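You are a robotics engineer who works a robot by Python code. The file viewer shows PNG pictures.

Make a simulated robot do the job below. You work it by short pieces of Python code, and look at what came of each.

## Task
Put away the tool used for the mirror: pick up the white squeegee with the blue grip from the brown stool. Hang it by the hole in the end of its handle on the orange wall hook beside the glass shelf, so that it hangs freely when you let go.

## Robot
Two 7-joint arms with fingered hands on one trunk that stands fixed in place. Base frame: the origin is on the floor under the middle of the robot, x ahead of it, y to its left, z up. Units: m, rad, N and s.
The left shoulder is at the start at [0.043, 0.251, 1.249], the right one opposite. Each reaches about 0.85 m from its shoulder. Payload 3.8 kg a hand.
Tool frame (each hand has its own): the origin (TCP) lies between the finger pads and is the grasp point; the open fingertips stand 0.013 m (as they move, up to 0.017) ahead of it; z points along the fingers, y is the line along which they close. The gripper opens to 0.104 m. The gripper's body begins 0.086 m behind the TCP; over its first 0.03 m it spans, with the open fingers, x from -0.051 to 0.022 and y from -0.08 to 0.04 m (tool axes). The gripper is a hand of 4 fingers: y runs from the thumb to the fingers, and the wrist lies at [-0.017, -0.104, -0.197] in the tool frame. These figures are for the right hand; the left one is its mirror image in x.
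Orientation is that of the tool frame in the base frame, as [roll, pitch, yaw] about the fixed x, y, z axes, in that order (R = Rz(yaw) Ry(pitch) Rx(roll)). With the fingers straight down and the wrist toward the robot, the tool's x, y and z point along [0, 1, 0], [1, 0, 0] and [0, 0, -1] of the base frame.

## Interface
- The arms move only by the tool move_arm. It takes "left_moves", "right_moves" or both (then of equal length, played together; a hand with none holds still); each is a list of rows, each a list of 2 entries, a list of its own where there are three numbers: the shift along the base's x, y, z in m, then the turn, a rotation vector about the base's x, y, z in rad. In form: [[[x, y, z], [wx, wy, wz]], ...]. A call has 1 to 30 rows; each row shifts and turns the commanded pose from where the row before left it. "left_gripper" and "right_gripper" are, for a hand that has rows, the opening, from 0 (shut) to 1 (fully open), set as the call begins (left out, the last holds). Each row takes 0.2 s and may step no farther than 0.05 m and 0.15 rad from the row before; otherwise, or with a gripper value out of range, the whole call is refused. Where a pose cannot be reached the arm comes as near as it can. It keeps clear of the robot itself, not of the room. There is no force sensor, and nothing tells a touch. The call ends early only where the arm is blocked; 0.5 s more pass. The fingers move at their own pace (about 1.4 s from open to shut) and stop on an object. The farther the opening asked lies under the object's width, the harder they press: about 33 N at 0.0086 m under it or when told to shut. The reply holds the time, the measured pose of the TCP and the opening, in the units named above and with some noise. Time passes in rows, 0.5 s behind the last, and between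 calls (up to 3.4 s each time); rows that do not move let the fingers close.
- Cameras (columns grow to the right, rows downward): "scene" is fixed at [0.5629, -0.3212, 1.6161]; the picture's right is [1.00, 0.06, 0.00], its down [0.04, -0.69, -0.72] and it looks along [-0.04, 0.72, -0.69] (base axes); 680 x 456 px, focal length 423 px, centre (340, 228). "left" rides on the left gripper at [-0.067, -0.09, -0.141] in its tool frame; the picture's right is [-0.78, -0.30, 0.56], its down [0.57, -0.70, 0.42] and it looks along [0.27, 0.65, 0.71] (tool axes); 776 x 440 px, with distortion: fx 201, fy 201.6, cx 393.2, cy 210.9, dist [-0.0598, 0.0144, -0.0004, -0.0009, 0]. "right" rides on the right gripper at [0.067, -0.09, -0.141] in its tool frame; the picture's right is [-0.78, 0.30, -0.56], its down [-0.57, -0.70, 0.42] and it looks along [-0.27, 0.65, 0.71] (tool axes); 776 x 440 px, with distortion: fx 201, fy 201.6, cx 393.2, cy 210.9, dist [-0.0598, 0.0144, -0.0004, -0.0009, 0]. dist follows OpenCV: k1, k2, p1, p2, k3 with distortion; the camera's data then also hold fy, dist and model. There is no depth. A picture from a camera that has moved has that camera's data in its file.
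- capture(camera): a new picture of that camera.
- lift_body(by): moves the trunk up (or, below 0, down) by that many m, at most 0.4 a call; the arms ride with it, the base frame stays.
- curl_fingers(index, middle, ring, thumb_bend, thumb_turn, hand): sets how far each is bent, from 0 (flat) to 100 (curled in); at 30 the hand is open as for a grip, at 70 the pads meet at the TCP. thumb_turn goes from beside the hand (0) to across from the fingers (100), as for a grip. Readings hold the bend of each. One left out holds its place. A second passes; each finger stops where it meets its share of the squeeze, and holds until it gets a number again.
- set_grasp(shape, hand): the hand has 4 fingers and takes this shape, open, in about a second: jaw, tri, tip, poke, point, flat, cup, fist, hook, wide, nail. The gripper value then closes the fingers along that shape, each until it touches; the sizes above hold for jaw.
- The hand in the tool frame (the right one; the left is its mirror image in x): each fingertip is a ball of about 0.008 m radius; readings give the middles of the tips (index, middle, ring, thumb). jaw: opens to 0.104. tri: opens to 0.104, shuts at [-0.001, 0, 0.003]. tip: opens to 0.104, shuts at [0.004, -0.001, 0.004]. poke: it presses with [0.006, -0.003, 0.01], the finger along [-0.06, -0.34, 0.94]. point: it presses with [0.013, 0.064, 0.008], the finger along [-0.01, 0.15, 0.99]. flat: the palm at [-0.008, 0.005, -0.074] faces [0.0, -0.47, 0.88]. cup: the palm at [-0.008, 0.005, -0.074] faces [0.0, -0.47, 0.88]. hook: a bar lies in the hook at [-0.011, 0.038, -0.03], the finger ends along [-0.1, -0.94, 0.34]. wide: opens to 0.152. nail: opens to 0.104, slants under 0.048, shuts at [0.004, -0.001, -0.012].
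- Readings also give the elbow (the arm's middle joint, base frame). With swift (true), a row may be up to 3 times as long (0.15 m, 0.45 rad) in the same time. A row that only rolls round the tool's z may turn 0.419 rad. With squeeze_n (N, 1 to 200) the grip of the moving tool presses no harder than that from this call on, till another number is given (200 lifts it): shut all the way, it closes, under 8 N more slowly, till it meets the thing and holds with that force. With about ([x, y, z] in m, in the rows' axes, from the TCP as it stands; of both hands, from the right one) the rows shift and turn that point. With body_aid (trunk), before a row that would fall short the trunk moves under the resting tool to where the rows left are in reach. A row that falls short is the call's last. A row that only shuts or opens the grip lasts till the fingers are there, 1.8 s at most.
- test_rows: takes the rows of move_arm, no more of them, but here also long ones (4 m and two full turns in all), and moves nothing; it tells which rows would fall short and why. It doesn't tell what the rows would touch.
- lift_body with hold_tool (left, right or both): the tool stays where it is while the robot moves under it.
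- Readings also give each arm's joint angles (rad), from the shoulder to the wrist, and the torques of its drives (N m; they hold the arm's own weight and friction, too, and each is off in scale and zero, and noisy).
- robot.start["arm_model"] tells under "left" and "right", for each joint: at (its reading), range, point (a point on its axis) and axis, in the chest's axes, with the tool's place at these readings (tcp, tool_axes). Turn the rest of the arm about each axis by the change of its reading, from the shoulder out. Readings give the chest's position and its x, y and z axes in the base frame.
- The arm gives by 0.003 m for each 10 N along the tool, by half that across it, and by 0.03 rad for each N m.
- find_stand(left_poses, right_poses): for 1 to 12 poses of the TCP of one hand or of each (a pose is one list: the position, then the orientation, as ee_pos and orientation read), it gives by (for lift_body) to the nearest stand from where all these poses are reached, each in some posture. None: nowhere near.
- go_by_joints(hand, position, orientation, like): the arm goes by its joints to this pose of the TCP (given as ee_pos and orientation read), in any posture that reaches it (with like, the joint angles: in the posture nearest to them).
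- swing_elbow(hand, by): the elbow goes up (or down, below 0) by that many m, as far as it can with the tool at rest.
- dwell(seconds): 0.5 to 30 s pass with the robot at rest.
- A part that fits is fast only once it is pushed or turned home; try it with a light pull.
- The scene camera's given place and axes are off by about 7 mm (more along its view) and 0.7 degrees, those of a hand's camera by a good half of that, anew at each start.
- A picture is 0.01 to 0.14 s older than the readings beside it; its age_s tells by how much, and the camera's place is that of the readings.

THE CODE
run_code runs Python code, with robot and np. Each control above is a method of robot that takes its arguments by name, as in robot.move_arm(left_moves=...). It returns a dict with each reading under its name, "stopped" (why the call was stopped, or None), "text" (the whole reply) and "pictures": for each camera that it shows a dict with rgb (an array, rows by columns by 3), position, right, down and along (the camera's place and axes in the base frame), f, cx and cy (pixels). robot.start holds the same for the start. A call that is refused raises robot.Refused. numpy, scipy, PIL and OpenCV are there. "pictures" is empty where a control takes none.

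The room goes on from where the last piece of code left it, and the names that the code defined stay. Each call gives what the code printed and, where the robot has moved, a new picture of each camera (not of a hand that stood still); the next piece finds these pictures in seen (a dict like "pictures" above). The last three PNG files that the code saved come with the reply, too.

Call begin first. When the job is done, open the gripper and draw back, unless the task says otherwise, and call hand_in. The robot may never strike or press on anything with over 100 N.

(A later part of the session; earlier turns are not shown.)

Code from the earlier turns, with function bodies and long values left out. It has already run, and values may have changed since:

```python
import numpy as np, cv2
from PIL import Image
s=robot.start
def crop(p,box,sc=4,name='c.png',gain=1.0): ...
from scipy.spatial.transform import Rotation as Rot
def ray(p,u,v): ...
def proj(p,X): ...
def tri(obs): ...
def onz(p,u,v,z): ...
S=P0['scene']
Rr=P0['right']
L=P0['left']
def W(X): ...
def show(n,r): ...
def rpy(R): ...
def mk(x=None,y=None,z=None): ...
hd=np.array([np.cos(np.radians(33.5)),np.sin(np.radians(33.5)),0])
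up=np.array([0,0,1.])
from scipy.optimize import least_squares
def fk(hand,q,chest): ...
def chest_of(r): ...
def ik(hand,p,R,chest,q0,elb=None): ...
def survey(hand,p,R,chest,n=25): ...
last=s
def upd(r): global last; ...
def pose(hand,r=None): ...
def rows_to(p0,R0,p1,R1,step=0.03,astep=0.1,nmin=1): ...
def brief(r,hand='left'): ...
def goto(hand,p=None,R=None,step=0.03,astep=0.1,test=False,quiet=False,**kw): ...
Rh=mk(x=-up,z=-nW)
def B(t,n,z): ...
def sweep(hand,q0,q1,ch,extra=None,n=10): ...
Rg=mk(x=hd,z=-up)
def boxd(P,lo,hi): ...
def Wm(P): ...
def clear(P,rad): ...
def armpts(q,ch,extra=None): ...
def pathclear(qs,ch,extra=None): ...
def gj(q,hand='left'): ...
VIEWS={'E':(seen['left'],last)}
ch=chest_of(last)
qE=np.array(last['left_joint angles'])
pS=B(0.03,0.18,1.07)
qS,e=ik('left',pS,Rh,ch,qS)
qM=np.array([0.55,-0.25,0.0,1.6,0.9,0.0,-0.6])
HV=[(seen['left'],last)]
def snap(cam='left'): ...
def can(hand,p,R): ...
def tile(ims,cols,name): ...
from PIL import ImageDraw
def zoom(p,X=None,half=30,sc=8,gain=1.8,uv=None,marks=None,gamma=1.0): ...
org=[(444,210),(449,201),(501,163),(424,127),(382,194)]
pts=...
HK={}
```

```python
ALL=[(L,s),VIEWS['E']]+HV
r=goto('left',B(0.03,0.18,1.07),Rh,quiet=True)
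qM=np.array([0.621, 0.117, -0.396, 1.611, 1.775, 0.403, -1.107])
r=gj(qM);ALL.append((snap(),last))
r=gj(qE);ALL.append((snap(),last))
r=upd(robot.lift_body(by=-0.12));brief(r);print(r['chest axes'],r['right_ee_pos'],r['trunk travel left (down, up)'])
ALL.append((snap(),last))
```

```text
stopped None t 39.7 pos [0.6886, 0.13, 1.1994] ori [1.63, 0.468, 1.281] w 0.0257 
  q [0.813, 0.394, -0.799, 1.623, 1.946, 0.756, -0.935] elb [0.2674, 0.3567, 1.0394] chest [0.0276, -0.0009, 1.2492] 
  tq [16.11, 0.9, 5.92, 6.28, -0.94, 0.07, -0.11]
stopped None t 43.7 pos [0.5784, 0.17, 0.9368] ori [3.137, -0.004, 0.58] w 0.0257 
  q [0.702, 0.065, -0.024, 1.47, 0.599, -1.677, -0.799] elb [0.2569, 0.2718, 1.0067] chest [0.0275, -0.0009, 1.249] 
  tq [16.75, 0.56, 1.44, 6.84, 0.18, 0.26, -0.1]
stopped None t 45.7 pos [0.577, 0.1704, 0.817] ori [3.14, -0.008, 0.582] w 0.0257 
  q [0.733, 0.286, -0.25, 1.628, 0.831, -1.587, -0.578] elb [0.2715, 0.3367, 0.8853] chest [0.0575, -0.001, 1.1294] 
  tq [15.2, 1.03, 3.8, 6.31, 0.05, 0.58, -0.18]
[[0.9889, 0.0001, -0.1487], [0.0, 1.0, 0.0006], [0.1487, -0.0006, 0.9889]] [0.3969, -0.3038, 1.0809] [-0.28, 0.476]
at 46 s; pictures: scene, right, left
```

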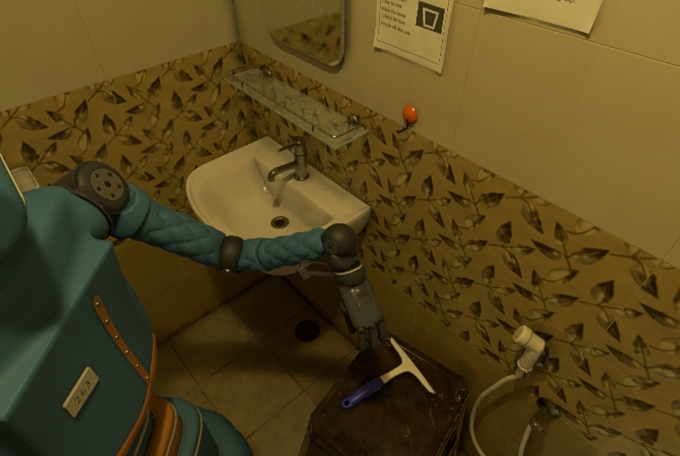

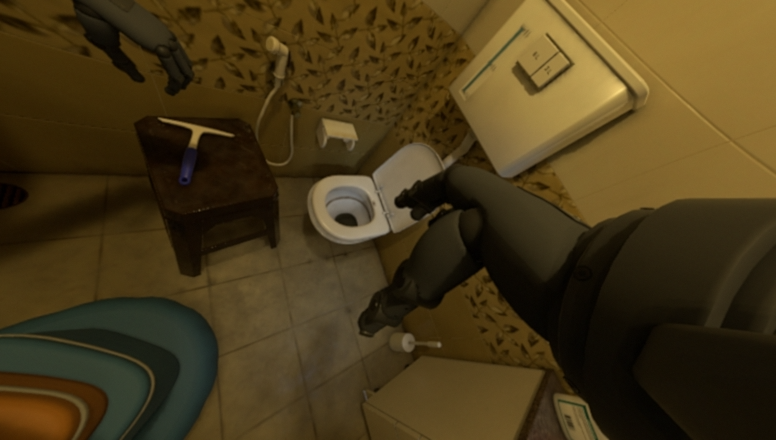

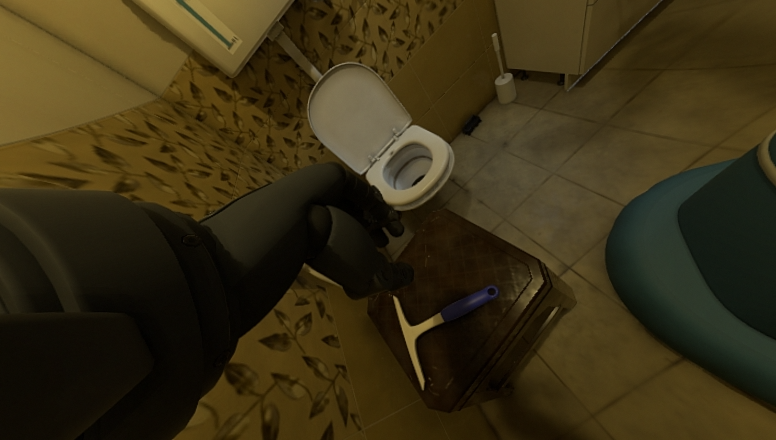

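```python
def sinkgap(r=None):
    r=r or last
    p,R,pts=fk('left',r['left_joint angles'],chest_of(r))
    P=np.array([pts[1]+(pts[3]-pts[1])*a for a in np.linspace(0,1,8)]+[pts[3]+(pts[5]-pts[3])*a for a in np.linspace(0,1,10)])
    return round(float(clear(P,np.full(len(P),0.045))['sink']),3)
print(sinkgap())
p0,R0=pose('left')
t=robot.test_rows(left_moves=rows_to(p0,R0,[0.58,0.10,0.80],Rg));print({k:v for k,v in t.items() if k!='pictures'})
for p in [[0.58,0.13,0.815],[0.58,0.10,0.77],[0.59,0.10,0.72]]:
    r=goto('left',p,Rg,step=0.02);print(sinkgap())
    ALL.append((snap(),last))
    if sinkgap()<0.02:break
```

```text
0.033
{'stopped': None, 'text': 'every row is in reach\nleft fingertips at the last pose, as now bent (base frame): [[0.585, 0.077, 0.796], [0.602, 0.088, 0.796], [0.618, 0.099, 0.8], [0.569, 0.118, 0.797]]', 'every row is in reach': '', 'left fingertips at the last pose, as now bent (base frame)': [[0.585, 0.077, 0.796], [0.602, 0.088, 0.796], [0.618, 0.099, 0.8], [0.569, 0.118, 0.797]]}
stopped None t 46.8 pos [0.581, 0.1305, 0.8142] ori [-3.14, -0.005, 0.582] w 0.0257 
  q [0.752, 0.22, -0.312, 1.607, 0.77, -1.56, -0.525] elb [0.2772, 0.3097, 0.8818] chest [0.059, -0.0017, 1.1287] 
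  tq [16.27, -0.11, 3.42, 6.45, 0.04, 0.54, -0.12]
0.042
stopped None t 47.9 pos [0.5788, 0.0992, 0.7709] ori [-3.14, 0.005, 0.587] w 0.0257 
  q [0.726, 0.211, -0.422, 1.534, 0.754, -1.414, -0.499] elb [0.2723, 0.3053, 0.8767] chest [0.0582, -0.0012, 1.1299] 
  tq [15.18, -0.35, 4.02, 7.27, -0.01, 0.59, -0.09]
0.046
stopped None t 48.8 pos [0.5909, 0.1001, 0.7183] ori [-3.14, 0.006, 0.587] w 0.0257 
  q [0.728, 0.227, -0.496, 1.374, 0.794, -1.246, -0.565] elb [0.2707, 0.3064, 0.8726] chest [0.0593, -0.0009, 1.1292] 
  tq [15.24, -0.31, 4.17, 7.37, 0.06, 0.49, -0.1]
0.039
at 49 s; pictures: scene, left
```

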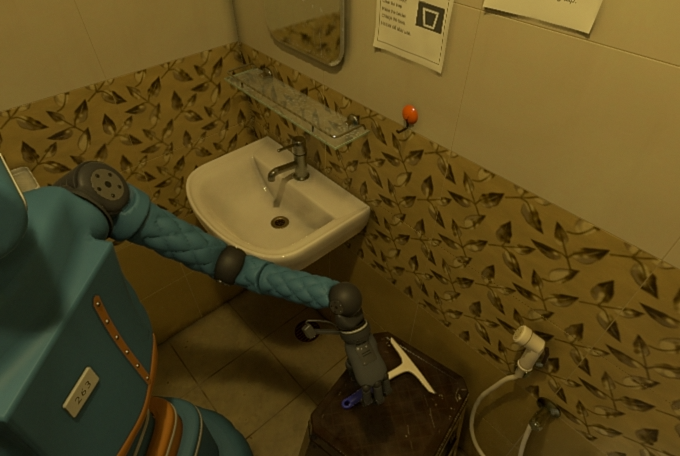

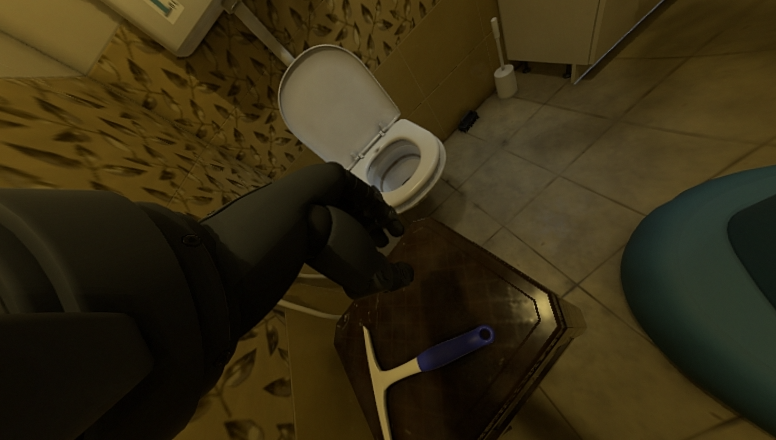

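```python
r=upd(robot.swing_elbow(hand='left',by=-0.01));brief(r);print(sinkgap());print(r['text'][:300])
r=upd(robot.swing_elbow(hand='left',by=-0.02));brief(r);print(sinkgap());print(r['text'][:300])
```

```text
stopped None t 49.5 pos [0.5905, 0.0999, 0.7184] ori [3.141, 0.006, 0.587] w 0.0257 
  q [0.698, 0.169, -0.407, 1.375, 0.731, -1.293, -0.618] elb [0.265, 0.2944, 0.8689] chest [0.0592, -0.0009, 1.1293] 
  tq [15.9, 0.07, 3.3, 7.63, 0.08, 0.44, -0.1]
0.05
time_s: 49.5
left_ee_pos: [0.5905, 0.0999, 0.7184]
left_orientation: [3.141, 0.006, 0.587]
left_gripper_width: 0.0257
left_shape: jaw
left_bend: [60.0, 60.0, 60.0, 60.0, 100.0]
left_fingertips: [[-0.0087, 0.0207, 0.0038], [0.0109, 0.0207, 0.0037], [0.0307, 0.0207, -0.0002], [-0.0006, -0.0214, 0.0034
stopped None t 50.2 pos [0.5905, 0.0997, 0.7188] ori [3.141, 0.003, 0.585] w 0.0257 
  q [0.667, 0.086, -0.284, 1.375, 0.639, -1.354, -0.696] elb [0.2631, 0.2663, 0.8608] chest [0.0591, -0.0011, 1.1295] 
  tq [15.45, -0.55, 2.22, 7.34, 0.14, 0.41, -0.13]
0.068
time_s: 50.2
left_ee_pos: [0.5905, 0.0997, 0.7188]
left_orientation: [3.141, 0.003, 0.585]
left_gripper_width: 0.0257
left_shape: jaw
left_bend: [60.0, 60.0, 60.0, 60.0, 100.0]
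left_fingertips: [[-0.0087, 0.0207, 0.0038], [0.0109, 0.0207, 0.0037], [0.0307, 0.0207, -0.0002], [-0.0006, -0.0214, 0.0034
at 50 s; pictures: scene
```

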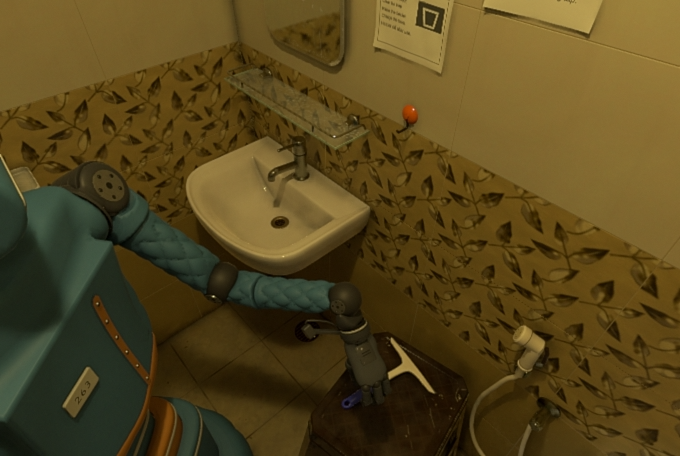

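```python
r=goto('left',[0.60,0.11,0.665],Rg,step=0.02);print(sinkgap())
for i in range(2):
    if sinkgap()<0.035: break
    r=upd(robot.lift_body(by=-0.03));brief(r);print(sinkgap())
ALL.append((snap(),last))
```

```text
stopped None t 51.3 pos [0.601, 0.1107, 0.6648] ori [3.138, -0.005, 0.587] w 0.0257 
  q [0.707, 0.185, -0.457, 1.189, 0.796, -1.124, -0.726] elb [0.2659, 0.2961, 0.8717] chest [0.0592, -0.0008, 1.1295] 
  tq [15.21, -0.77, 3.62, 6.95, 0.08, 0.44, -0.25]
0.044
stopped None t 52.3 pos [0.5999, 0.1102, 0.6356] ori [3.139, -0.007, 0.587] w 0.0257 
  q [0.717, 0.223, -0.504, 1.243, 0.815, -1.112, -0.679] elb [0.2701, 0.3094, 0.8387] chest [0.0689, -0.0003, 1.0998] 
  tq [15.35, -0.47, 4.07, 7.02, 0.25, 0.51, -0.18]
0.027
at 52 s; pictures: scene, right, left
```

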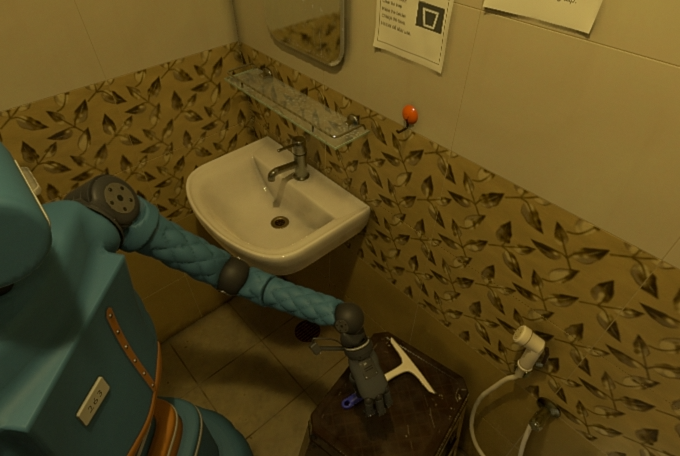

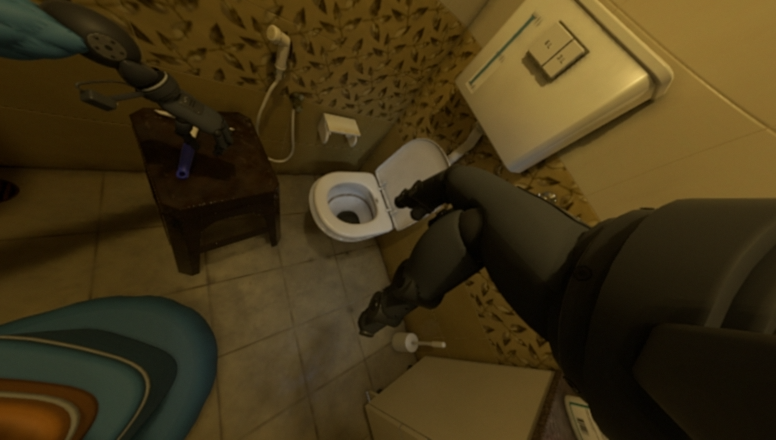

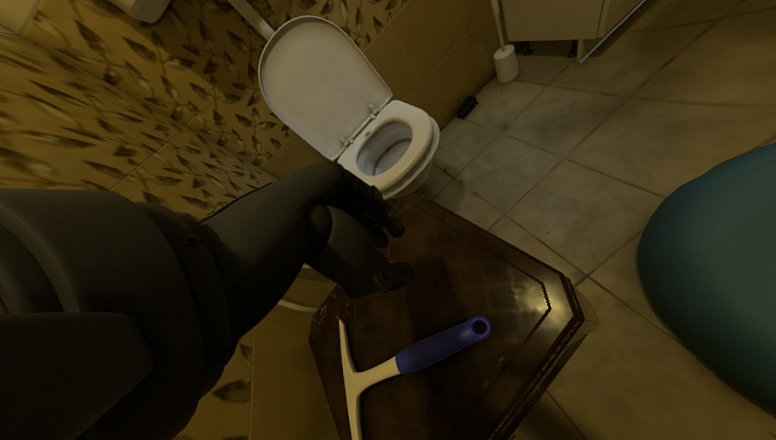

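```python
def outline(p,seed,thr):
    g=cv2.GaussianBlur(np.array(p['rgb']),(3,3),0).astype(float).sum(2)
    m=(g>thr).astype(np.uint8);m=cv2.morphologyEx(m,cv2.MORPH_OPEN,np.ones((3,3),np.uint8))
    n,lab=cv2.connectedComponents(m);m=(lab==lab[seed[1],seed[0]]).astype(np.uint8)
    c=max(cv2.findContours(m,cv2.RETR_EXTERNAL,cv2.CHAIN_APPROX_NONE)[0],key=len)[:,0]
    return c
crop(L,(420,220,540,440),5,'b.png',2)
crop(Rr,(0,120,200,340),5,'c.png',2)
for (u,v) in [(440,239),(470,246),(488,253),(499,267),(507,290),(512.5,320),(513,345),(509,385)]:
    print('L',[onz(L,u,v,z)[:2].round(3) for z in (0.82,0.79)])
for (u,v) in [(165,160),(165,220),(162,245),(150,262),(125,278),(80,297),(40,310),(0,324)]:
    print('R',[onz(Rr,u,v,z)[:2].round(3) for z in (0.82,0.79,0.76)])
for (u,v) in [(365,227),(330,252),(300,271),(280,275),(255,269),(225,250),(200,222)]:
    print('S',[onz(S,u,v,z)[:2].round(3) for z in (0.82,0.79,0.76)])
```

```text
L [array([0.493, 0.48 ]), array([0.509, 0.485])]
L [array([0.428, 0.418]), array([0.44, 0.42])]
L [array([0.388, 0.39 ]), array([0.398, 0.391])]
L [array([0.346, 0.388]), array([0.354, 0.388])]
L [array([0.295, 0.402]), array([0.3  , 0.403])]
L [array([0.24 , 0.428]), array([0.241, 0.43 ])]
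L [array([0.201, 0.453]), array([0.2  , 0.457])]
L [array([0.146, 0.499]), array([0.143, 0.506])]
R [array([0.566, 0.532]), array([0.577, 0.551]), array([0.588, 0.57 ])]
R [array([0.448, 0.415]), array([0.453, 0.429]), array([0.459, 0.442])]
R [array([0.402, 0.377]), array([0.406, 0.389]), array([0.409, 0.4  ])]
R [array([0.366, 0.365]), array([0.368, 0.376]), array([0.369, 0.388])]
R [array([0.327, 0.37 ]), array([0.327, 0.382]), array([0.326, 0.393])]
R [array([0.283, 0.388]), array([0.281, 0.401]), array([0.278, 0.413])]
R [array([0.258, 0.404]), array([0.254, 0.417]), array([0.25, 0.43])]
R [array([0.238, 0.415]), array([0.233, 0.428]), array([0.228, 0.442])]
S [array([0.582, 0.509]), array([0.582, 0.54 ]), array([0.583, 0.572])]
S [array([0.494, 0.411]), array([0.491, 0.439]), array([0.488, 0.467])]
S [array([0.425, 0.344]), array([0.42 , 0.369]), array([0.415, 0.394])]
S [array([0.378, 0.328]), array([0.371, 0.353]), array([0.364, 0.377])]
S [array([0.314, 0.344]), array([0.304, 0.369]), array([0.295, 0.394])]
S [array([0.224, 0.402]), array([0.211, 0.43 ]), array([0.198, 0.457])]
S [array([0.128, 0.502]), array([0.112, 0.533]), array([0.095, 0.564])]
at 52 s; pictures: b.png, c.png
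```

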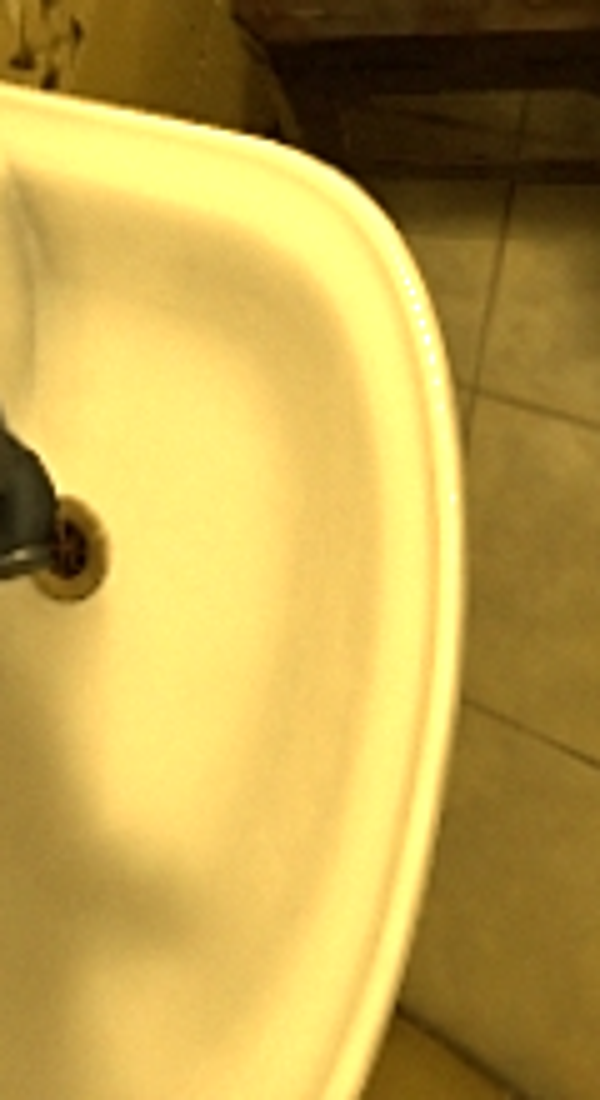

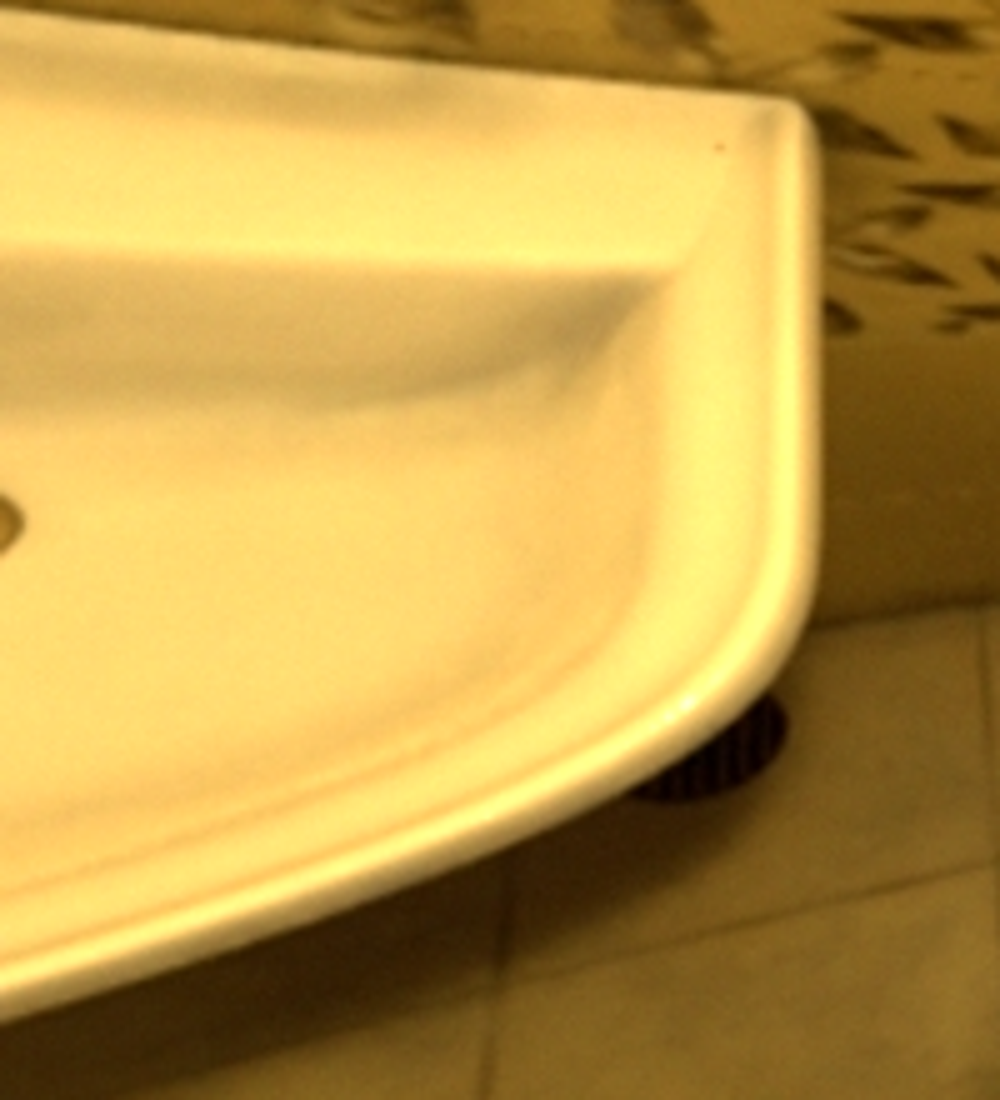

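```python
SINK=np.array([(0.1,0.56),(0.145,0.5),(0.2,0.452),(0.24,0.425),(0.297,0.396),(0.35,0.38),(0.39,0.383),(0.435,0.415),(0.5,0.478),(0.6,0.57),(0.25,0.93)],np.float32)
def sinkgap(r=None):
    r=r or last
    p,R,pts=fk('left',r['left_joint angles'],chest_of(r))
    P=np.array([pts[1]+(pts[3]-pts[1])*a for a in np.linspace(0,1,10)]+[pts[3]+(pts[5]-pts[3])*a for a in np.linspace(0,1,14)])
    d=[np.hypot(max(0,-cv2.pointPolygonTest(SINK,(float(x),float(y)),True)),max(0,z-0.83,0.70-z)) for x,y,z in P]
    return round(float(min(d)-0.043),3)
print(sinkgap(),len(ALL))
sift=cv2.SIFT_create(nfeatures=2500,contrastThreshold=0.01)
mask=np.full((440,776),255,np.uint8)
cv2.fillPoly(mask,[np.array([(0,180),(200,195),(330,155),(410,190),(440,340),(340,305),(245,345),(165,440),(0,440)])],0)
clahe=cv2.createCLAHE(3.0,(6,4))
def feats(p):
    g=clahe.apply(cv2.cvtColor(np.array(p['rgb']),cv2.COLOR_RGB2GRAY))
    k,d=sift.detectAndCompute(g,mask);uv=np.array([a.pt for a in k])-0.25
    K=np.array([[p['f'],0,p['cx']],[0,p['fy'],p['cy']],[0,0,1.]])
    xy=cv2.undistortPointsIter(uv[:,None,:],K,np.array(p['dist'],float),None,None,(3,100,1e-9))[:,0]
    b=np.c_[xy,np.ones(len(xy))];b/=np.linalg.norm(b,axis=1)[:,None]
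    return b,d
def camR(p): 
    M=np.stack([p['right'],p['down'],p['along']],1);U,_,Vt=np.linalg.svd(M);return U@Vt
FE=[feats(p) for p,_ in ALL]
bf=cv2.BFMatcher();PAIRS=[]
for i in range(len(ALL)):
    for j in range(i+1,len(ALL)):
        m=[a for a,b in bf.knnMatch(FE[i][1],FE[j][1],k=2) if a.distance<0.75*b.distance]
        if len(m)<10: continue
        a=FE[i][0][[x.queryIdx for x in m]];b=FE[j][0][[x.trainIdx for x in m]]
        t=np.array(ALL[j][0]['position'])-np.array(ALL[i][0]['position'])
        if np.linalg.norm(t)<0.03: continue
        A=a@camR(ALL[i][0]).T;Bb=b@camR(ALL[j][0]).T
        nn=np.cross(t,A);nn/=np.linalg.norm(nn,axis=1)[:,None];e=(nn*Bb).sum(1)
        ok=np.abs(e)<0.025
        if ok.sum()>=10: PAIRS.append((i,j,a[ok],b[ok]))
print(len(PAIRS),sum(len(x[2]) for x in PAIRS))
def calib(PAIRS,VW,sp=0.0005,sr=0.002):
    N=len(VW);Rs=[camR(p) for p,_ in VW];Ps=[np.array(p['position']) for p,_ in VW]
    def cams(x):
        dR=Rot.from_rotvec(x[:3]).as_matrix();v=x[6:].reshape(N,6)
        return [Rot.from_rotvec(v[i,:3]).as_matrix()@Rs[i]@dR for i in range(N)],[Ps[i]+Rs[i]@x[3:6]+v[i,3:] for i in range(N)]
    def f(x):
        R_,P_=cams(x);out=[]
        for i,j,a,b in PAIRS:
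            A=a@R_[i].T;Bb=b@R_[j].T;t=P_[j]-P_[i];t=t/np.linalg.norm(t)
            n1=np.cross(t,A);n2=np.cross(t,Bb)
            e=(n1*Bb).sum(1)/np.sqrt((n1**2).sum(1)+(n2**2).sum(1)+1e-6)/0.0015
            out.append(np.sign(e)*np.sqrt(np.log1p(e*e)))
        v=x[6:].reshape(N,6)
        return np.concatenate(out+[x[:3]/0.006,x[3:6]/0.003,v[:,:3].ravel()/sr,v[:,3:].ravel()/sp])
    r=least_squares(f,np.zeros(6+6*N),x_scale=0.001,max_nfev=30)
    cov=np.linalg.inv(r.jac.T@r.jac)
    print('mount',r.x[:6],'sd',np.sqrt(np.diag(cov))[:6],'cost',r.cost,'cost0',0.5*(f(r.x*0)**2).sum())
    return r.x
xc=calib(PAIRS,ALL);print(xc[6:].reshape(-1,6))
```

```text
0.051 14
45 11915
mount [ 0.0043 -0.0031 -0.0049 -0.0012  0.0018 -0.0018] sd [0.001  0.0013 0.0013 0.0004 0.0014 0.0011] cost 2638.390605445987 cost0 5175.54450523907
[[ 0.001  -0.0003 -0.0004 -0.0003 -0.0004  0.0002]
 [-0.0008  0.0002  0.001   0.0006 -0.0005  0.0003]
 [ 0.0004  0.0009  0.0003 -0.0001  0.0007  0.0003]
 [ 0.0002 -0.0005  0.0003  0.0002  0.0003  0.0007]
 [ 0.0005  0.0001 -0.0015  0.0005 -0.0007 -0.0004]
 [-0.0018 -0.0018 -0.0004 -0.0006  0.0005 -0.0008]
 [-0.0004 -0.0004  0.0009  0.0004 -0.0002 -0.0004]
 [-0.0009  0.0008  0.0003 -0.0004 -0.0003  0.0002]
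 [-0.0002 -0.0017 -0.0003  0.0001 -0.     -0.0007]
 [ 0.0022  0.0004 -0.0008 -0.0013  0.0004  0.0003]
 [-0.0003 -0.0001 -0.0008 -0.0009  0.0005  0.0009]
 [-0.0003  0.0013 -0.0015  0.0011 -0.0004 -0.0008]
 [-0.0011  0.0005 -0.0005  0.0012 -0.0002  0.0001]
 [-0.0012 -0.0001  0.0003 -0.0004  0.0004  0.0001]]
at 52 s; pictures: none, as the robot has not moved
```

```python
def fix(p,v=None):
    q=dict(p);R=camR(p);Rn=R@Rot.from_rotvec(xc[:3]).as_matrix();P=np.array(p['position'])+R@xc[3:6]
    if v is not None: Rn=Rot.from_rotvec(v[:3]).as_matrix()@Rn;P=P+v[3:]
    q.update(position=P,right=Rn[:,0],down=Rn[:,1],along=Rn[:,2]);return q
FX=[fix(p,xc[6:].reshape(-1,6)[i]) for i,(p,_) in enumerate(ALL)]
for k,v in pts.items():
    res=tri([(FX[2+i],org[i][0]+v[i][0]/8-.5,org[i][1]+v[i][1]/8-.5) for i in range(5)]);show(k,res);HK[k]=res[0]
c=np.array([0.62,0.2,0.51])
tile([zoom(FX[i],c,75,5,gain=2.2,gamma=0.7) for i in (9,11,12,13)],2,'a.png')
```

```text
tip [0.6474 0.5005 1.1272] wallframe [0.0035 0.0241 1.1272] [0.0004, 0.0001, 0.0004, 0.0003, 0.0005]
bend [0.652  0.5042 1.1207] wallframe [0.0041 0.0183 1.1207] [0.0008, 0.0005, 0.0007, 0.0005, 0.0002]
elbow [0.6704 0.5212 1.1223] wallframe [ 0.0051 -0.0068  1.1223] [0.0004, 0.0002, 0.0003, 0.0008, 0.0002]
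root [0.6667 0.5172 1.1458] wallframe [ 0.0053 -0.0014  1.1458] [0.0003, 0.0007, 0.0006, 0.0005, 0.0008]
at 52 s; pictures: a.png
```

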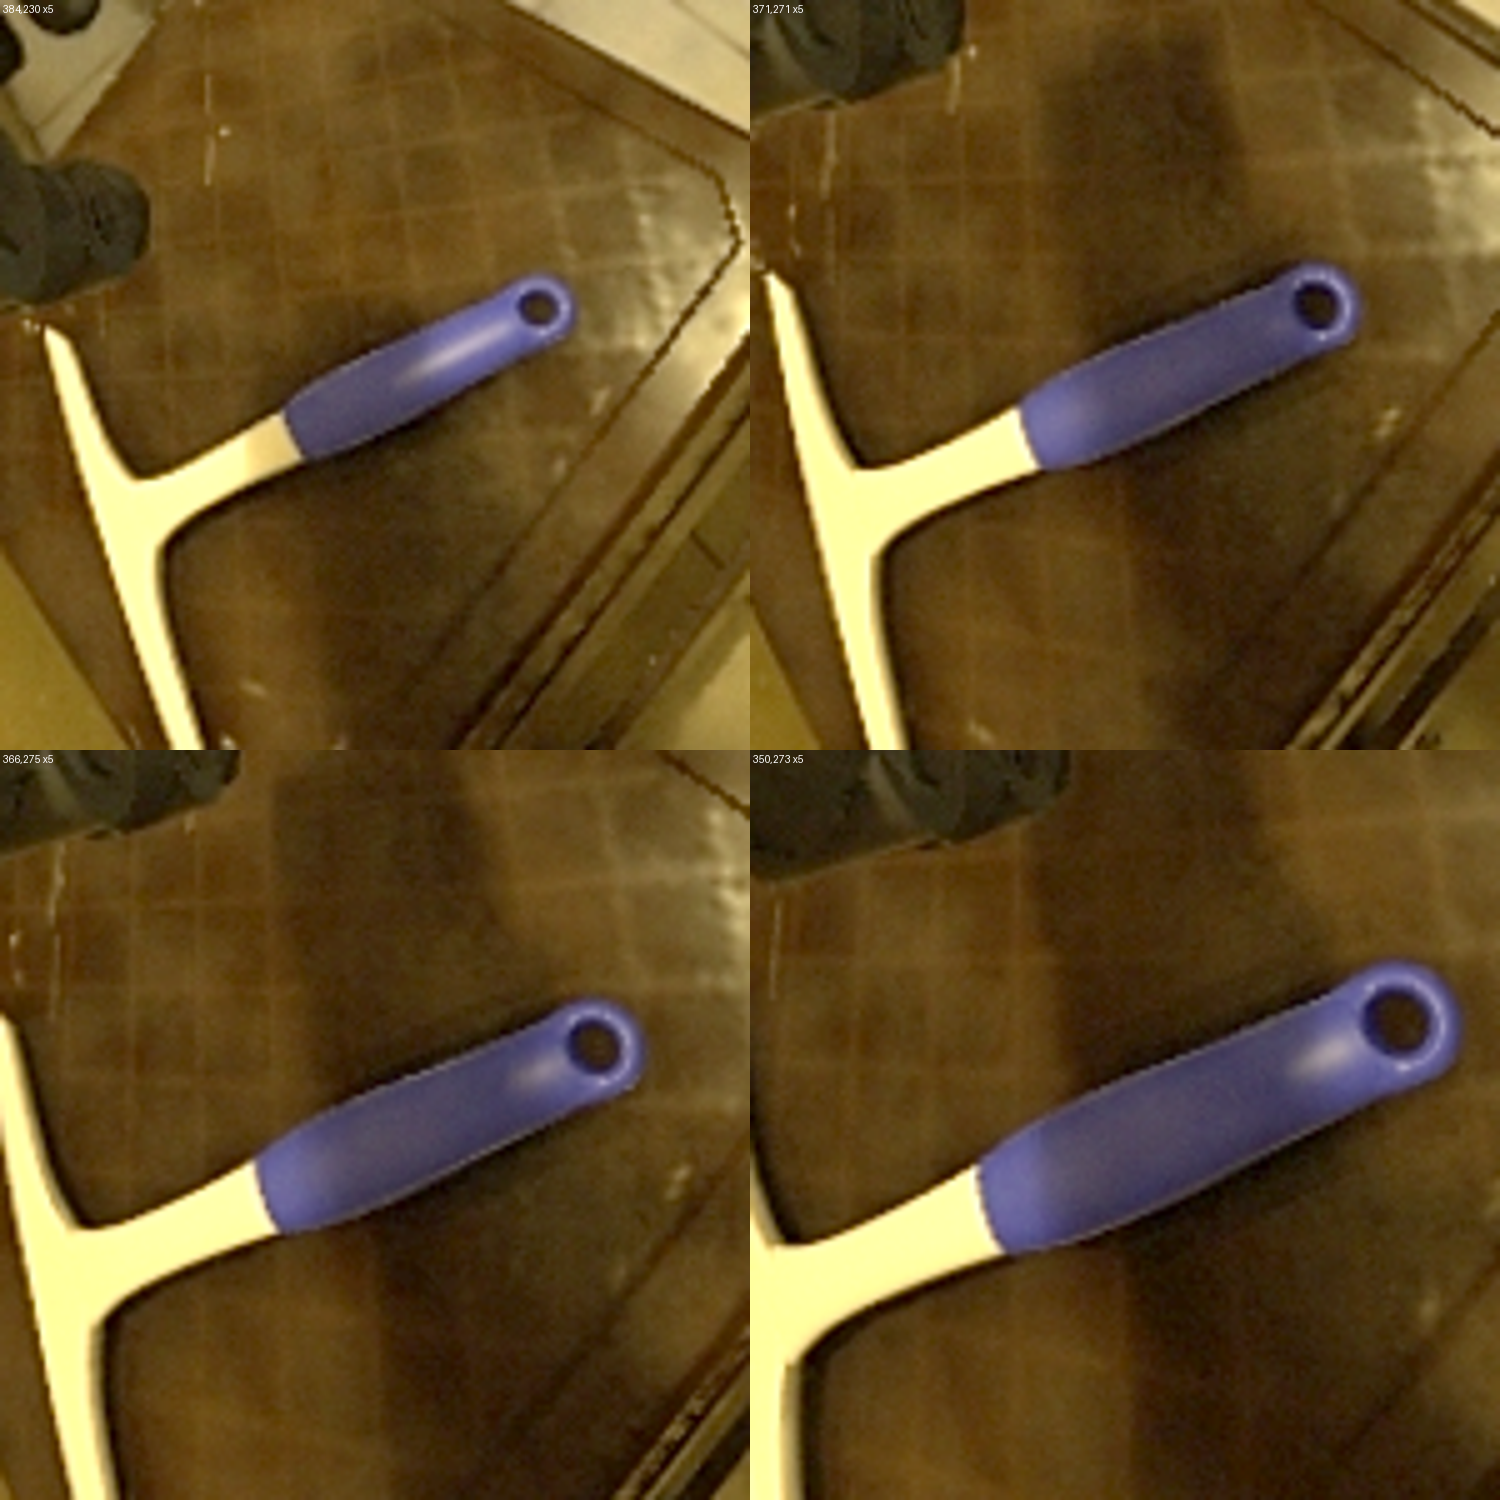

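```python
def zp(p,o,xy,sc): return (p,o[0]+xy[0]/sc-.5,o[1]+xy[1]/sc-.5)
og=[(384,230),(371,271),(366,275),(350,273)];ids=[9,11,12,13]
SQ={}
for k,v in {'hole':[(538,307),(565,305),(594,296),(647,270)],'ju':[(281,413),(269,407),(254,411),(226,416)],'jl':[(303,458),(290,470),(280,484),(256,504)]}.items():
    res=tri([zp(FX[i],o,xy,5) for i,o,xy in zip(ids,og,v)]);print(k,res);SQ[k]=res[0]
print('tip',tri([zp(FX[9],og[0],(47,327),5),zp(FX[11],og[1],(18,273),5)]))
print('stool speck',tri([zp(FX[9],og[0],(224,131),5),zp(FX[11],og[1],(222,50),5)]))
print('stool speck2',tri([zp(FX[9],og[0],(600,395),5),zp(FX[11],og[1],(638,420),5),zp(FX[12],og[2],(677,428),5),zp(FX[13],og[3],(680,555),5)]))
r=upd(robot.swing_elbow(hand='left',by=-0.02));print(r['left_elbow'])
r=goto('left',[0.61,0.15,0.60],Rg,step=0.02,left_gripper=0.6);print(sinkgap());ALL.append((snap(),last))
r=upd(robot.swing_elbow(hand='left',by=-0.02));print(r['left_elbow'])
r=goto('left',[0.61,0.195,0.585],Rg,step=0.02);print(sinkgap());ALL.append((snap(),last))
```

```text
hole (array([0.5588, 0.1631, 0.501 ]), [0.0001, 0.0004, 0.0002, 0.0002])
ju (array([0.6585, 0.2193, 0.5132]), [0.0005, 0.0005, 0.0003, 0.0007])
jl (array([0.6467, 0.2355, 0.5131]), [0.0003, 0.0005, 0.0004, 0.0003])
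tip (array([0.7907, 0.2021, 0.5071]), [0.0003, 0.0003])
stool speck (array([0.717 , 0.0906, 0.4826]), [0.0001, 0.0001])
stool speck2 (array([0.5273, 0.1889, 0.5777]), [0.0071, 0.0073, 0.0088, 0.0109])
[0.2607, 0.2658, 0.8253]
stopped None t 54.5 pos [0.6099, 0.1504, 0.5991] ori [-3.136, 0.002, 0.585] w 0.0621 
  q [0.721, 0.204, -0.396, 1.063, 0.853, -1.079, -0.885] elb [0.2741, 0.3041, 0.84] chest [0.0694, 0.0006, 1.1] 
  tq [15.27, 0.22, 3.66, 7.48, 0.22, 0.29, -0.11]
0.047
[0.2705, 0.2918, 0.834]
stopped None t 56.2 pos [0.6118, 0.1956, 0.5861] ori [-3.14, -0.004, 0.587] w 0.0621 
  q [0.703, 0.213, -0.257, 1.004, 0.859, -1.108, -1.044] elb [0.2696, 0.3127, 0.8381] chest [0.0684, -0.0021, 1.0997] 
  tq [15.06, 1.47, 2.85, 7.57, 0.21, 0.2, -0.11]
0.035
at 56 s; pictures: scene, left
```

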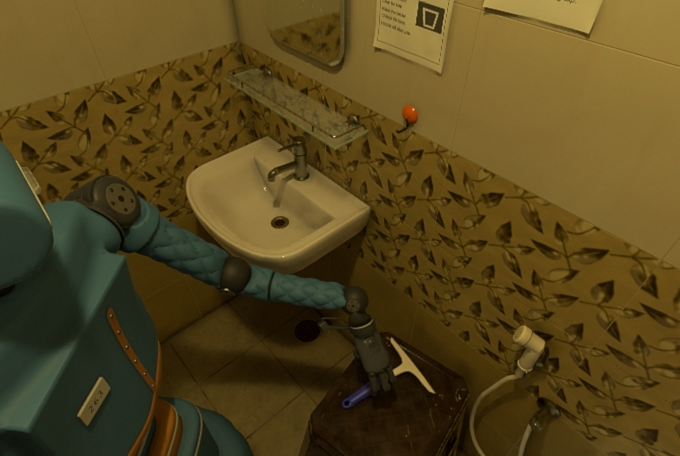

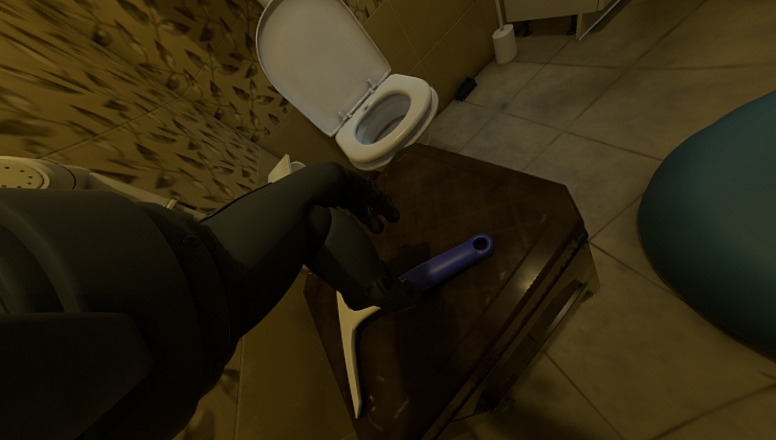

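```python
def addviews():
    global FE,PAIRS,xc,FX
    n0=len(FE)
    FE+= [feats(p) for p,_ in ALL[n0:]]
    for j in range(n0,len(ALL)):
        for i in range(j):
            m=[a for a,b in bf.knnMatch(FE[i][1],FE[j][1],k=2) if a.distance<0.75*b.distance]
            if len(m)<10: continue
            a=FE[i][0][[x.queryIdx for x in m]];b=FE[j][0][[x.trainIdx for x in m]]
            t=np.array(ALL[j][0]['position'])-np.array(ALL[i][0]['position'])
            if np.linalg.norm(t)<0.03: continue
            A=a@camR(ALL[i][0]).T;Bb=b@camR(ALL[j][0]).T
            nn=np.cross(t,A);nn/=np.linalg.norm(nn,axis=1)[:,None];e=(nn*Bb).sum(1)
            ok=np.abs(e)<0.025
            if ok.sum()>=10: PAIRS.append((i,j,a[ok],b[ok]))
    xc=calib(PAIRS,ALL,sp=0.0006,sr=0.0012)
    FX=[fix(p,xc[6:].reshape(-1,6)[i]) for i,(p,_) in enumerate(ALL)]
addviews()
# ortho views on horizontal planes
def ortho(p,z,c=np.array([0.63,0.21]),hw=(0.16,0.13),res=0.0005):
    a=np.arange(-hw[0],hw[0],res);b=np.arange(hw[1],-hw[1],-res);A,Bm=np.meshgrid(a,b)
    pd=np.array([-hd[1],hd[0],0])
    X=np.array([c[0],c[1],z])+A.reshape(-1,1)*hd+Bm.reshape(-1,1)*pd
    uv=proj(p,X).astype(np.float32).reshape(A.shape+(2,))
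    return cv2.remap(np.array(p['rgb']),uv[...,0],uv[...,1],cv2.INTER_CUBIC)
def boost(a,g=2.2,gm=0.7): return Image.fromarray((255*np.clip(a.astype(float)*g/255,0,1)**gm).astype(np.uint8))
# stool height by photo-consistency on a bare patch
def hp(a): g=a.astype(np.float32).sum(2);g=np.log(g+10);return cv2.GaussianBlur(g,(0,0),2)-cv2.GaussianBlur(g,(0,0),12)
for cc in [np.array([0.62,0.10]),np.array([0.57,0.235]),np.array([0.54,0.12])]:
    out=[]
    for z in np.arange(0.47,0.515,0.002):
        o=[hp(ortho(FX[i],z,cc,(0.035,0.025))) for i in (12,13,14,15)]
        out.append((np.mean([np.corrcoef(o[i].ravel(),o[j].ravel())[0,1] for i in range(4) for j in range(i)]),z))
    print(cc,np.round(sorted(out)[::-1][:3],3))
tile([boost(ortho(FX[i],0.505)) for i in (9,13,14,15)],2,'a.png')
tile([zoom(FX[i],[0.6,0.19,0.505],60,7,gain=2.2,gamma=0.7,marks=list(SQ.values())) for i in (14,15)],2,'b.png')
```

```text
mount [ 0.0045 -0.0032 -0.0048 -0.0013  0.0021 -0.0016] sd [0.0008 0.001  0.001  0.0004 0.0013 0.001 ] cost 3538.257958741101 cost0 6492.554942632046
[0.62 0.1 ] [[0.426 0.488]
 [0.418 0.486]
 [0.417 0.49 ]]
[0.57  0.235] [[0.701 0.488]
 [0.699 0.486]
 [0.693 0.49 ]]
[0.54 0.12] [[0.554 0.498]
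 [0.545 0.496]
 [0.544 0.5  ]]
at 56 s; pictures: a.png, b.png
```

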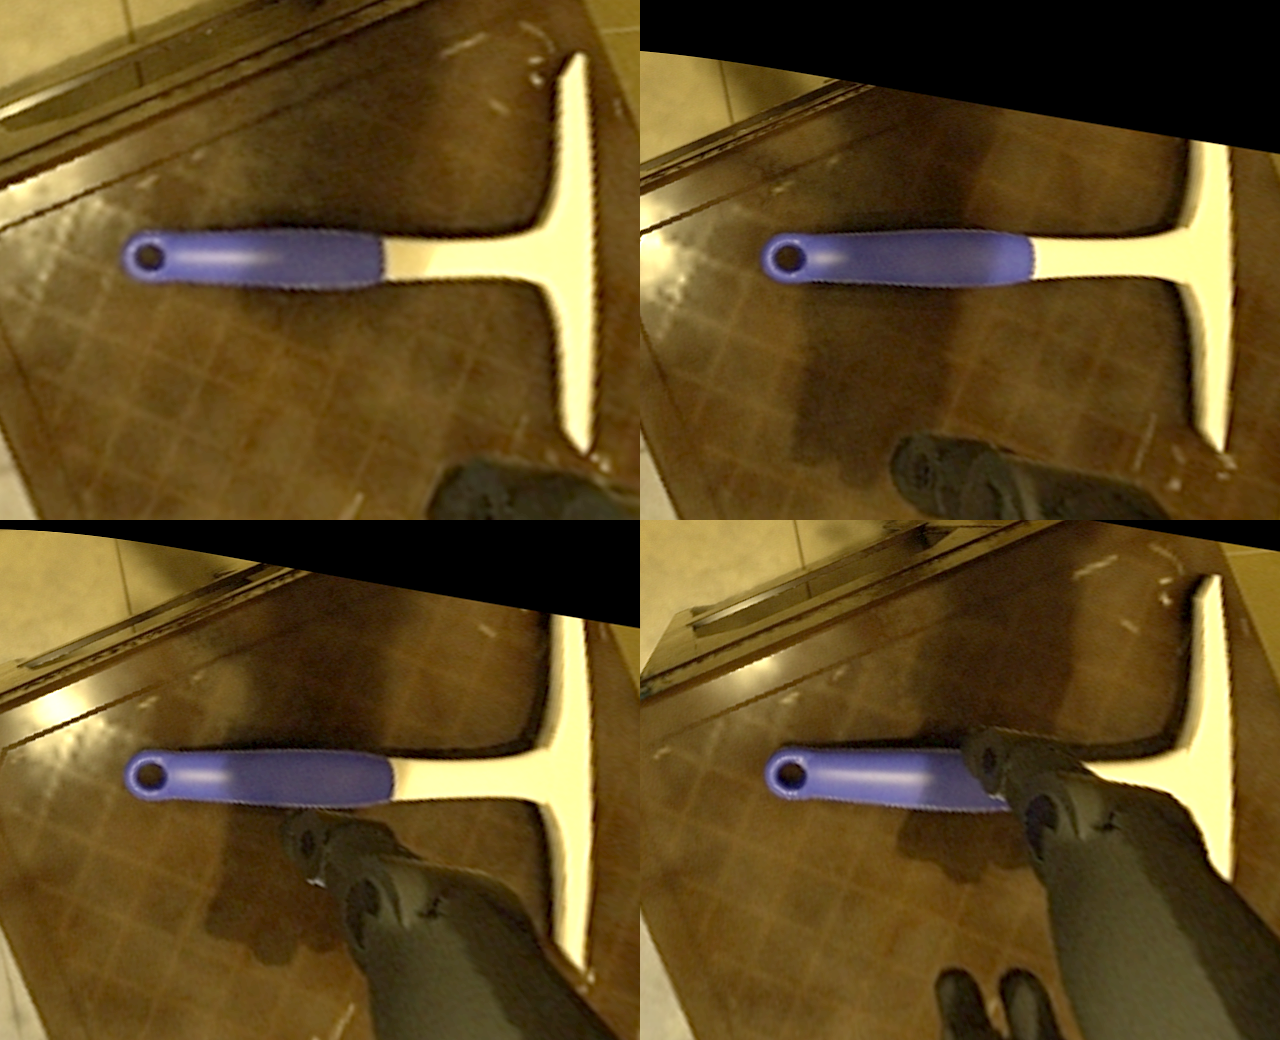

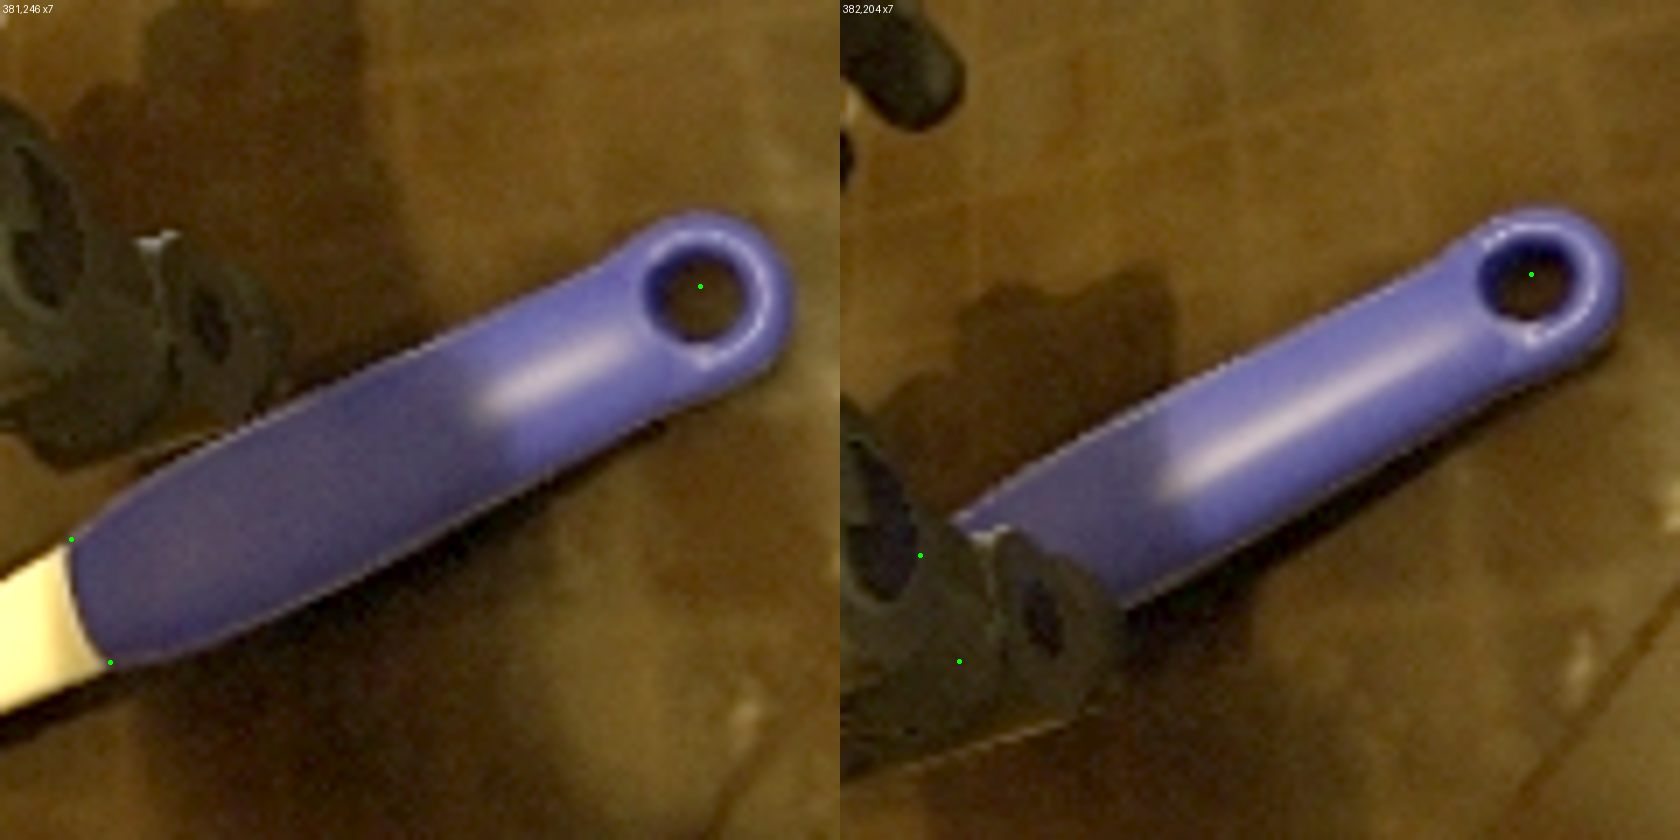

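```python
pd=np.array([-hd[1],hd[0],0]);c0=np.array([0.63,0.21,0.505])
res=0.0005
data={}
for i in [0,1,7,8,9,10,11,12,13,14,15]:
    o=ortho(FX[i],0.505).astype(float)
    bl=o[...,2]-0.6*o[...,1]
    cam=np.array(FX[i]['position'])-c0;cam=np.array([cam@hd,cam@pd,cam[2]])
    for s_ in (-0.07,-0.055,-0.04,-0.025,-0.01,0.005,0.02):
        k=int((s_+0.16)/res);col=bl[200:320,k-3:k+4].mean(1)
        th=0.5*(np.percentile(col,15)+np.percentile(col,80))
        idx=np.where(col>th)[0]
        if len(idx)<30: continue
        a,b=idx.min()-0.5,idx.max()+0.5
        ya=0.13-(200+a)*res;yb=0.13-(200+b)*res
        if i==15 and s_>-0.02: continue
        data.setdefault(s_,[]).append((i,(ya+yb)/2,ya-yb,(cam[1]-(ya+yb)/2)/cam[2]))
for s_,v in data.items():
    v=np.array(v);w=np.where(v[:,0]>=9,1,0.4)
    A=np.c_[np.ones(len(v)),-v[:,3]];x=np.linalg.lstsq(A*w[:,None],v[:,1]*w,rcond=None)[0]
    print(s_,'lat',round(x[0],4),'z',round(0.505+x[1],4),'res',np.round((A@x-v[:,1])*1000,1),'width',np.round(v[:,2]*1000,1))
print(np.round(v[:,3],2))
res_=tri([zp(FX[i],o,xy,5) for i,o,xy in zip(ids,og,[(538,307),(565,305),(594,296),(647,270)])]+[zp(FX[14],(381,246),(699,292),7),zp(FX[15],(382,204),(688,279),7)]);print(res_)
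```

```text
-0.07 lat 0.0008 z 0.5006 res [ 0.2 -0.  -0.1  0.1  0.   0.1  0.  -0.1 -0.3  0. ] width [25.5 23.5 23.5 23.5 23.  23.5 23.5 23.  22.5 22.5]
-0.055 lat 0.0009 z 0.5028 res [ 0.4 -0.2 -0.2  0.1  0.2  0.1  0.1 -0.1 -0.3  0.1] width [26.5 24.5 24.5 25.  24.5 25.5 24.5 24.  24.  24. ]
-0.04 lat 0.0012 z 0.5054 res [ 0.8 -0.1  0.2 -0.1 -0.1 -0.1  0.2  0.2 -0.4  0.1] width [28.  26.  25.5 26.  26.  26.  25.5 25.5 25.5 25.5]
-0.025 lat 0.0013 z 0.5074 res [-0.  -0.1 -0.1  0.1  0.   0.1  0.2  0.1 -0.7  0.3] width [28.  27.5 27.5 28.  27.5 27.5 27.5 27.5 27.5 27.5]
-0.01 lat 0.0013 z 0.5082 res [ 0.9 -0.2 -0.4  0.2 -0.1  0.1  0.1  0.  -0.4] width [29.5 28.5 29.  28.5 28.5 28.5 28.5 28.5 28.5]
0.005 lat 0.0014 z 0.5099 res [ 0.4 -0.4 -0.1  0.2  0.1  0.   0.1 -0.1 -0.2] width [28.  28.5 28.  29.  28.  28.5 28.5 28.5 28.5]
0.02 lat 0.0015 z 0.5116 res [ 0.5 -0.  -0.3  0.2 -0.3  0.1  0.1  0.1 -0.3] width [26.5 25.5 26.  26.5 26.5 25.5 25.5 26.  27. ]
[0.45 0.15 0.15 0.2  0.11 0.06 0.06 0.09 0.23]
(array([0.5593, 0.1635, 0.5004]), [0.0005, 0.0004, 0.0001, 0.0001, 0.0003, 0.0001])
at 56 s; pictures: none, as the robot has not moved
```

```python
a7=np.radians(7);hd2=np.array([np.cos(np.radians(33.9)),np.sin(np.radians(33.9)),0])
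Rg2=mk(x=hd2*np.cos(a7)+up*np.sin(a7),z=-up*np.cos(a7)+hd2*np.sin(a7))
Cg=c0+hd*(-0.02)+pd*0.0013;Cg[2]=0.5074
Gp=Cg-Rg2[:,2]*0.0025
print(Gp)
r=upd(robot.swing_elbow(hand='left',by=-0.02));print(r['left_elbow'])
r=upd(robot.lift_body(by=-0.025));brief(r);print(sinkgap())
r=upd(robot.swing_elbow(hand='left',by=-0.02));print(r['left_elbow'])
if can('left',Gp,Rg2):
    r=goto('left',Gp-Rg2[:,2]*0.03,Rg2,step=0.01,astep=0.04,left_gripper=0.52);print(sinkgap())
ALL.append((snap(),last))
p=fix(ALL[-1][0]);P_,R_=pose('left')
tile([zoom(p,[0.6,0.19,0.505],90,5,gain=2.2,gamma=0.7,marks=[P_+R_@np.array(t) for t in last['left_fingertips']]+[Cg,res_[0]])],1,'a.png')
```

```text
[0.6124 0.1999 0.5099]
[0.266, 0.28, 0.8328]
stopped None t 58.0 pos [0.61, 0.1951, 0.5617] ori [-3.14, -0.004, 0.587] w 0.0622 
  q [0.684, 0.194, -0.199, 1.065, 0.806, -1.145, -1.044] elb [0.2691, 0.3078, 0.8052] chest [0.0784, 0.0009, 1.0747] 
  tq [15.56, 0.89, 2.76, 7.24, 0.41, 0.3, -0.15]
0.035
[0.2692, 0.2719, 0.7977]
stopped None t 60.3 pos [0.6102, 0.1986, 0.5404] ori [3.139, -0.123, 0.586] w 0.0546 
  q [0.606, 0.127, -0.108, 1.105, 0.679, -1.059, -1.145] elb [0.2457, 0.2881, 0.7882] chest [0.0783, 0.0009, 1.0751] 
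  tq [14.07, 0.31, 2.17, 7.22, 0.39, 0.33, -0.21]
0.052
at 60 s; pictures: scene, right, left, a.png
```

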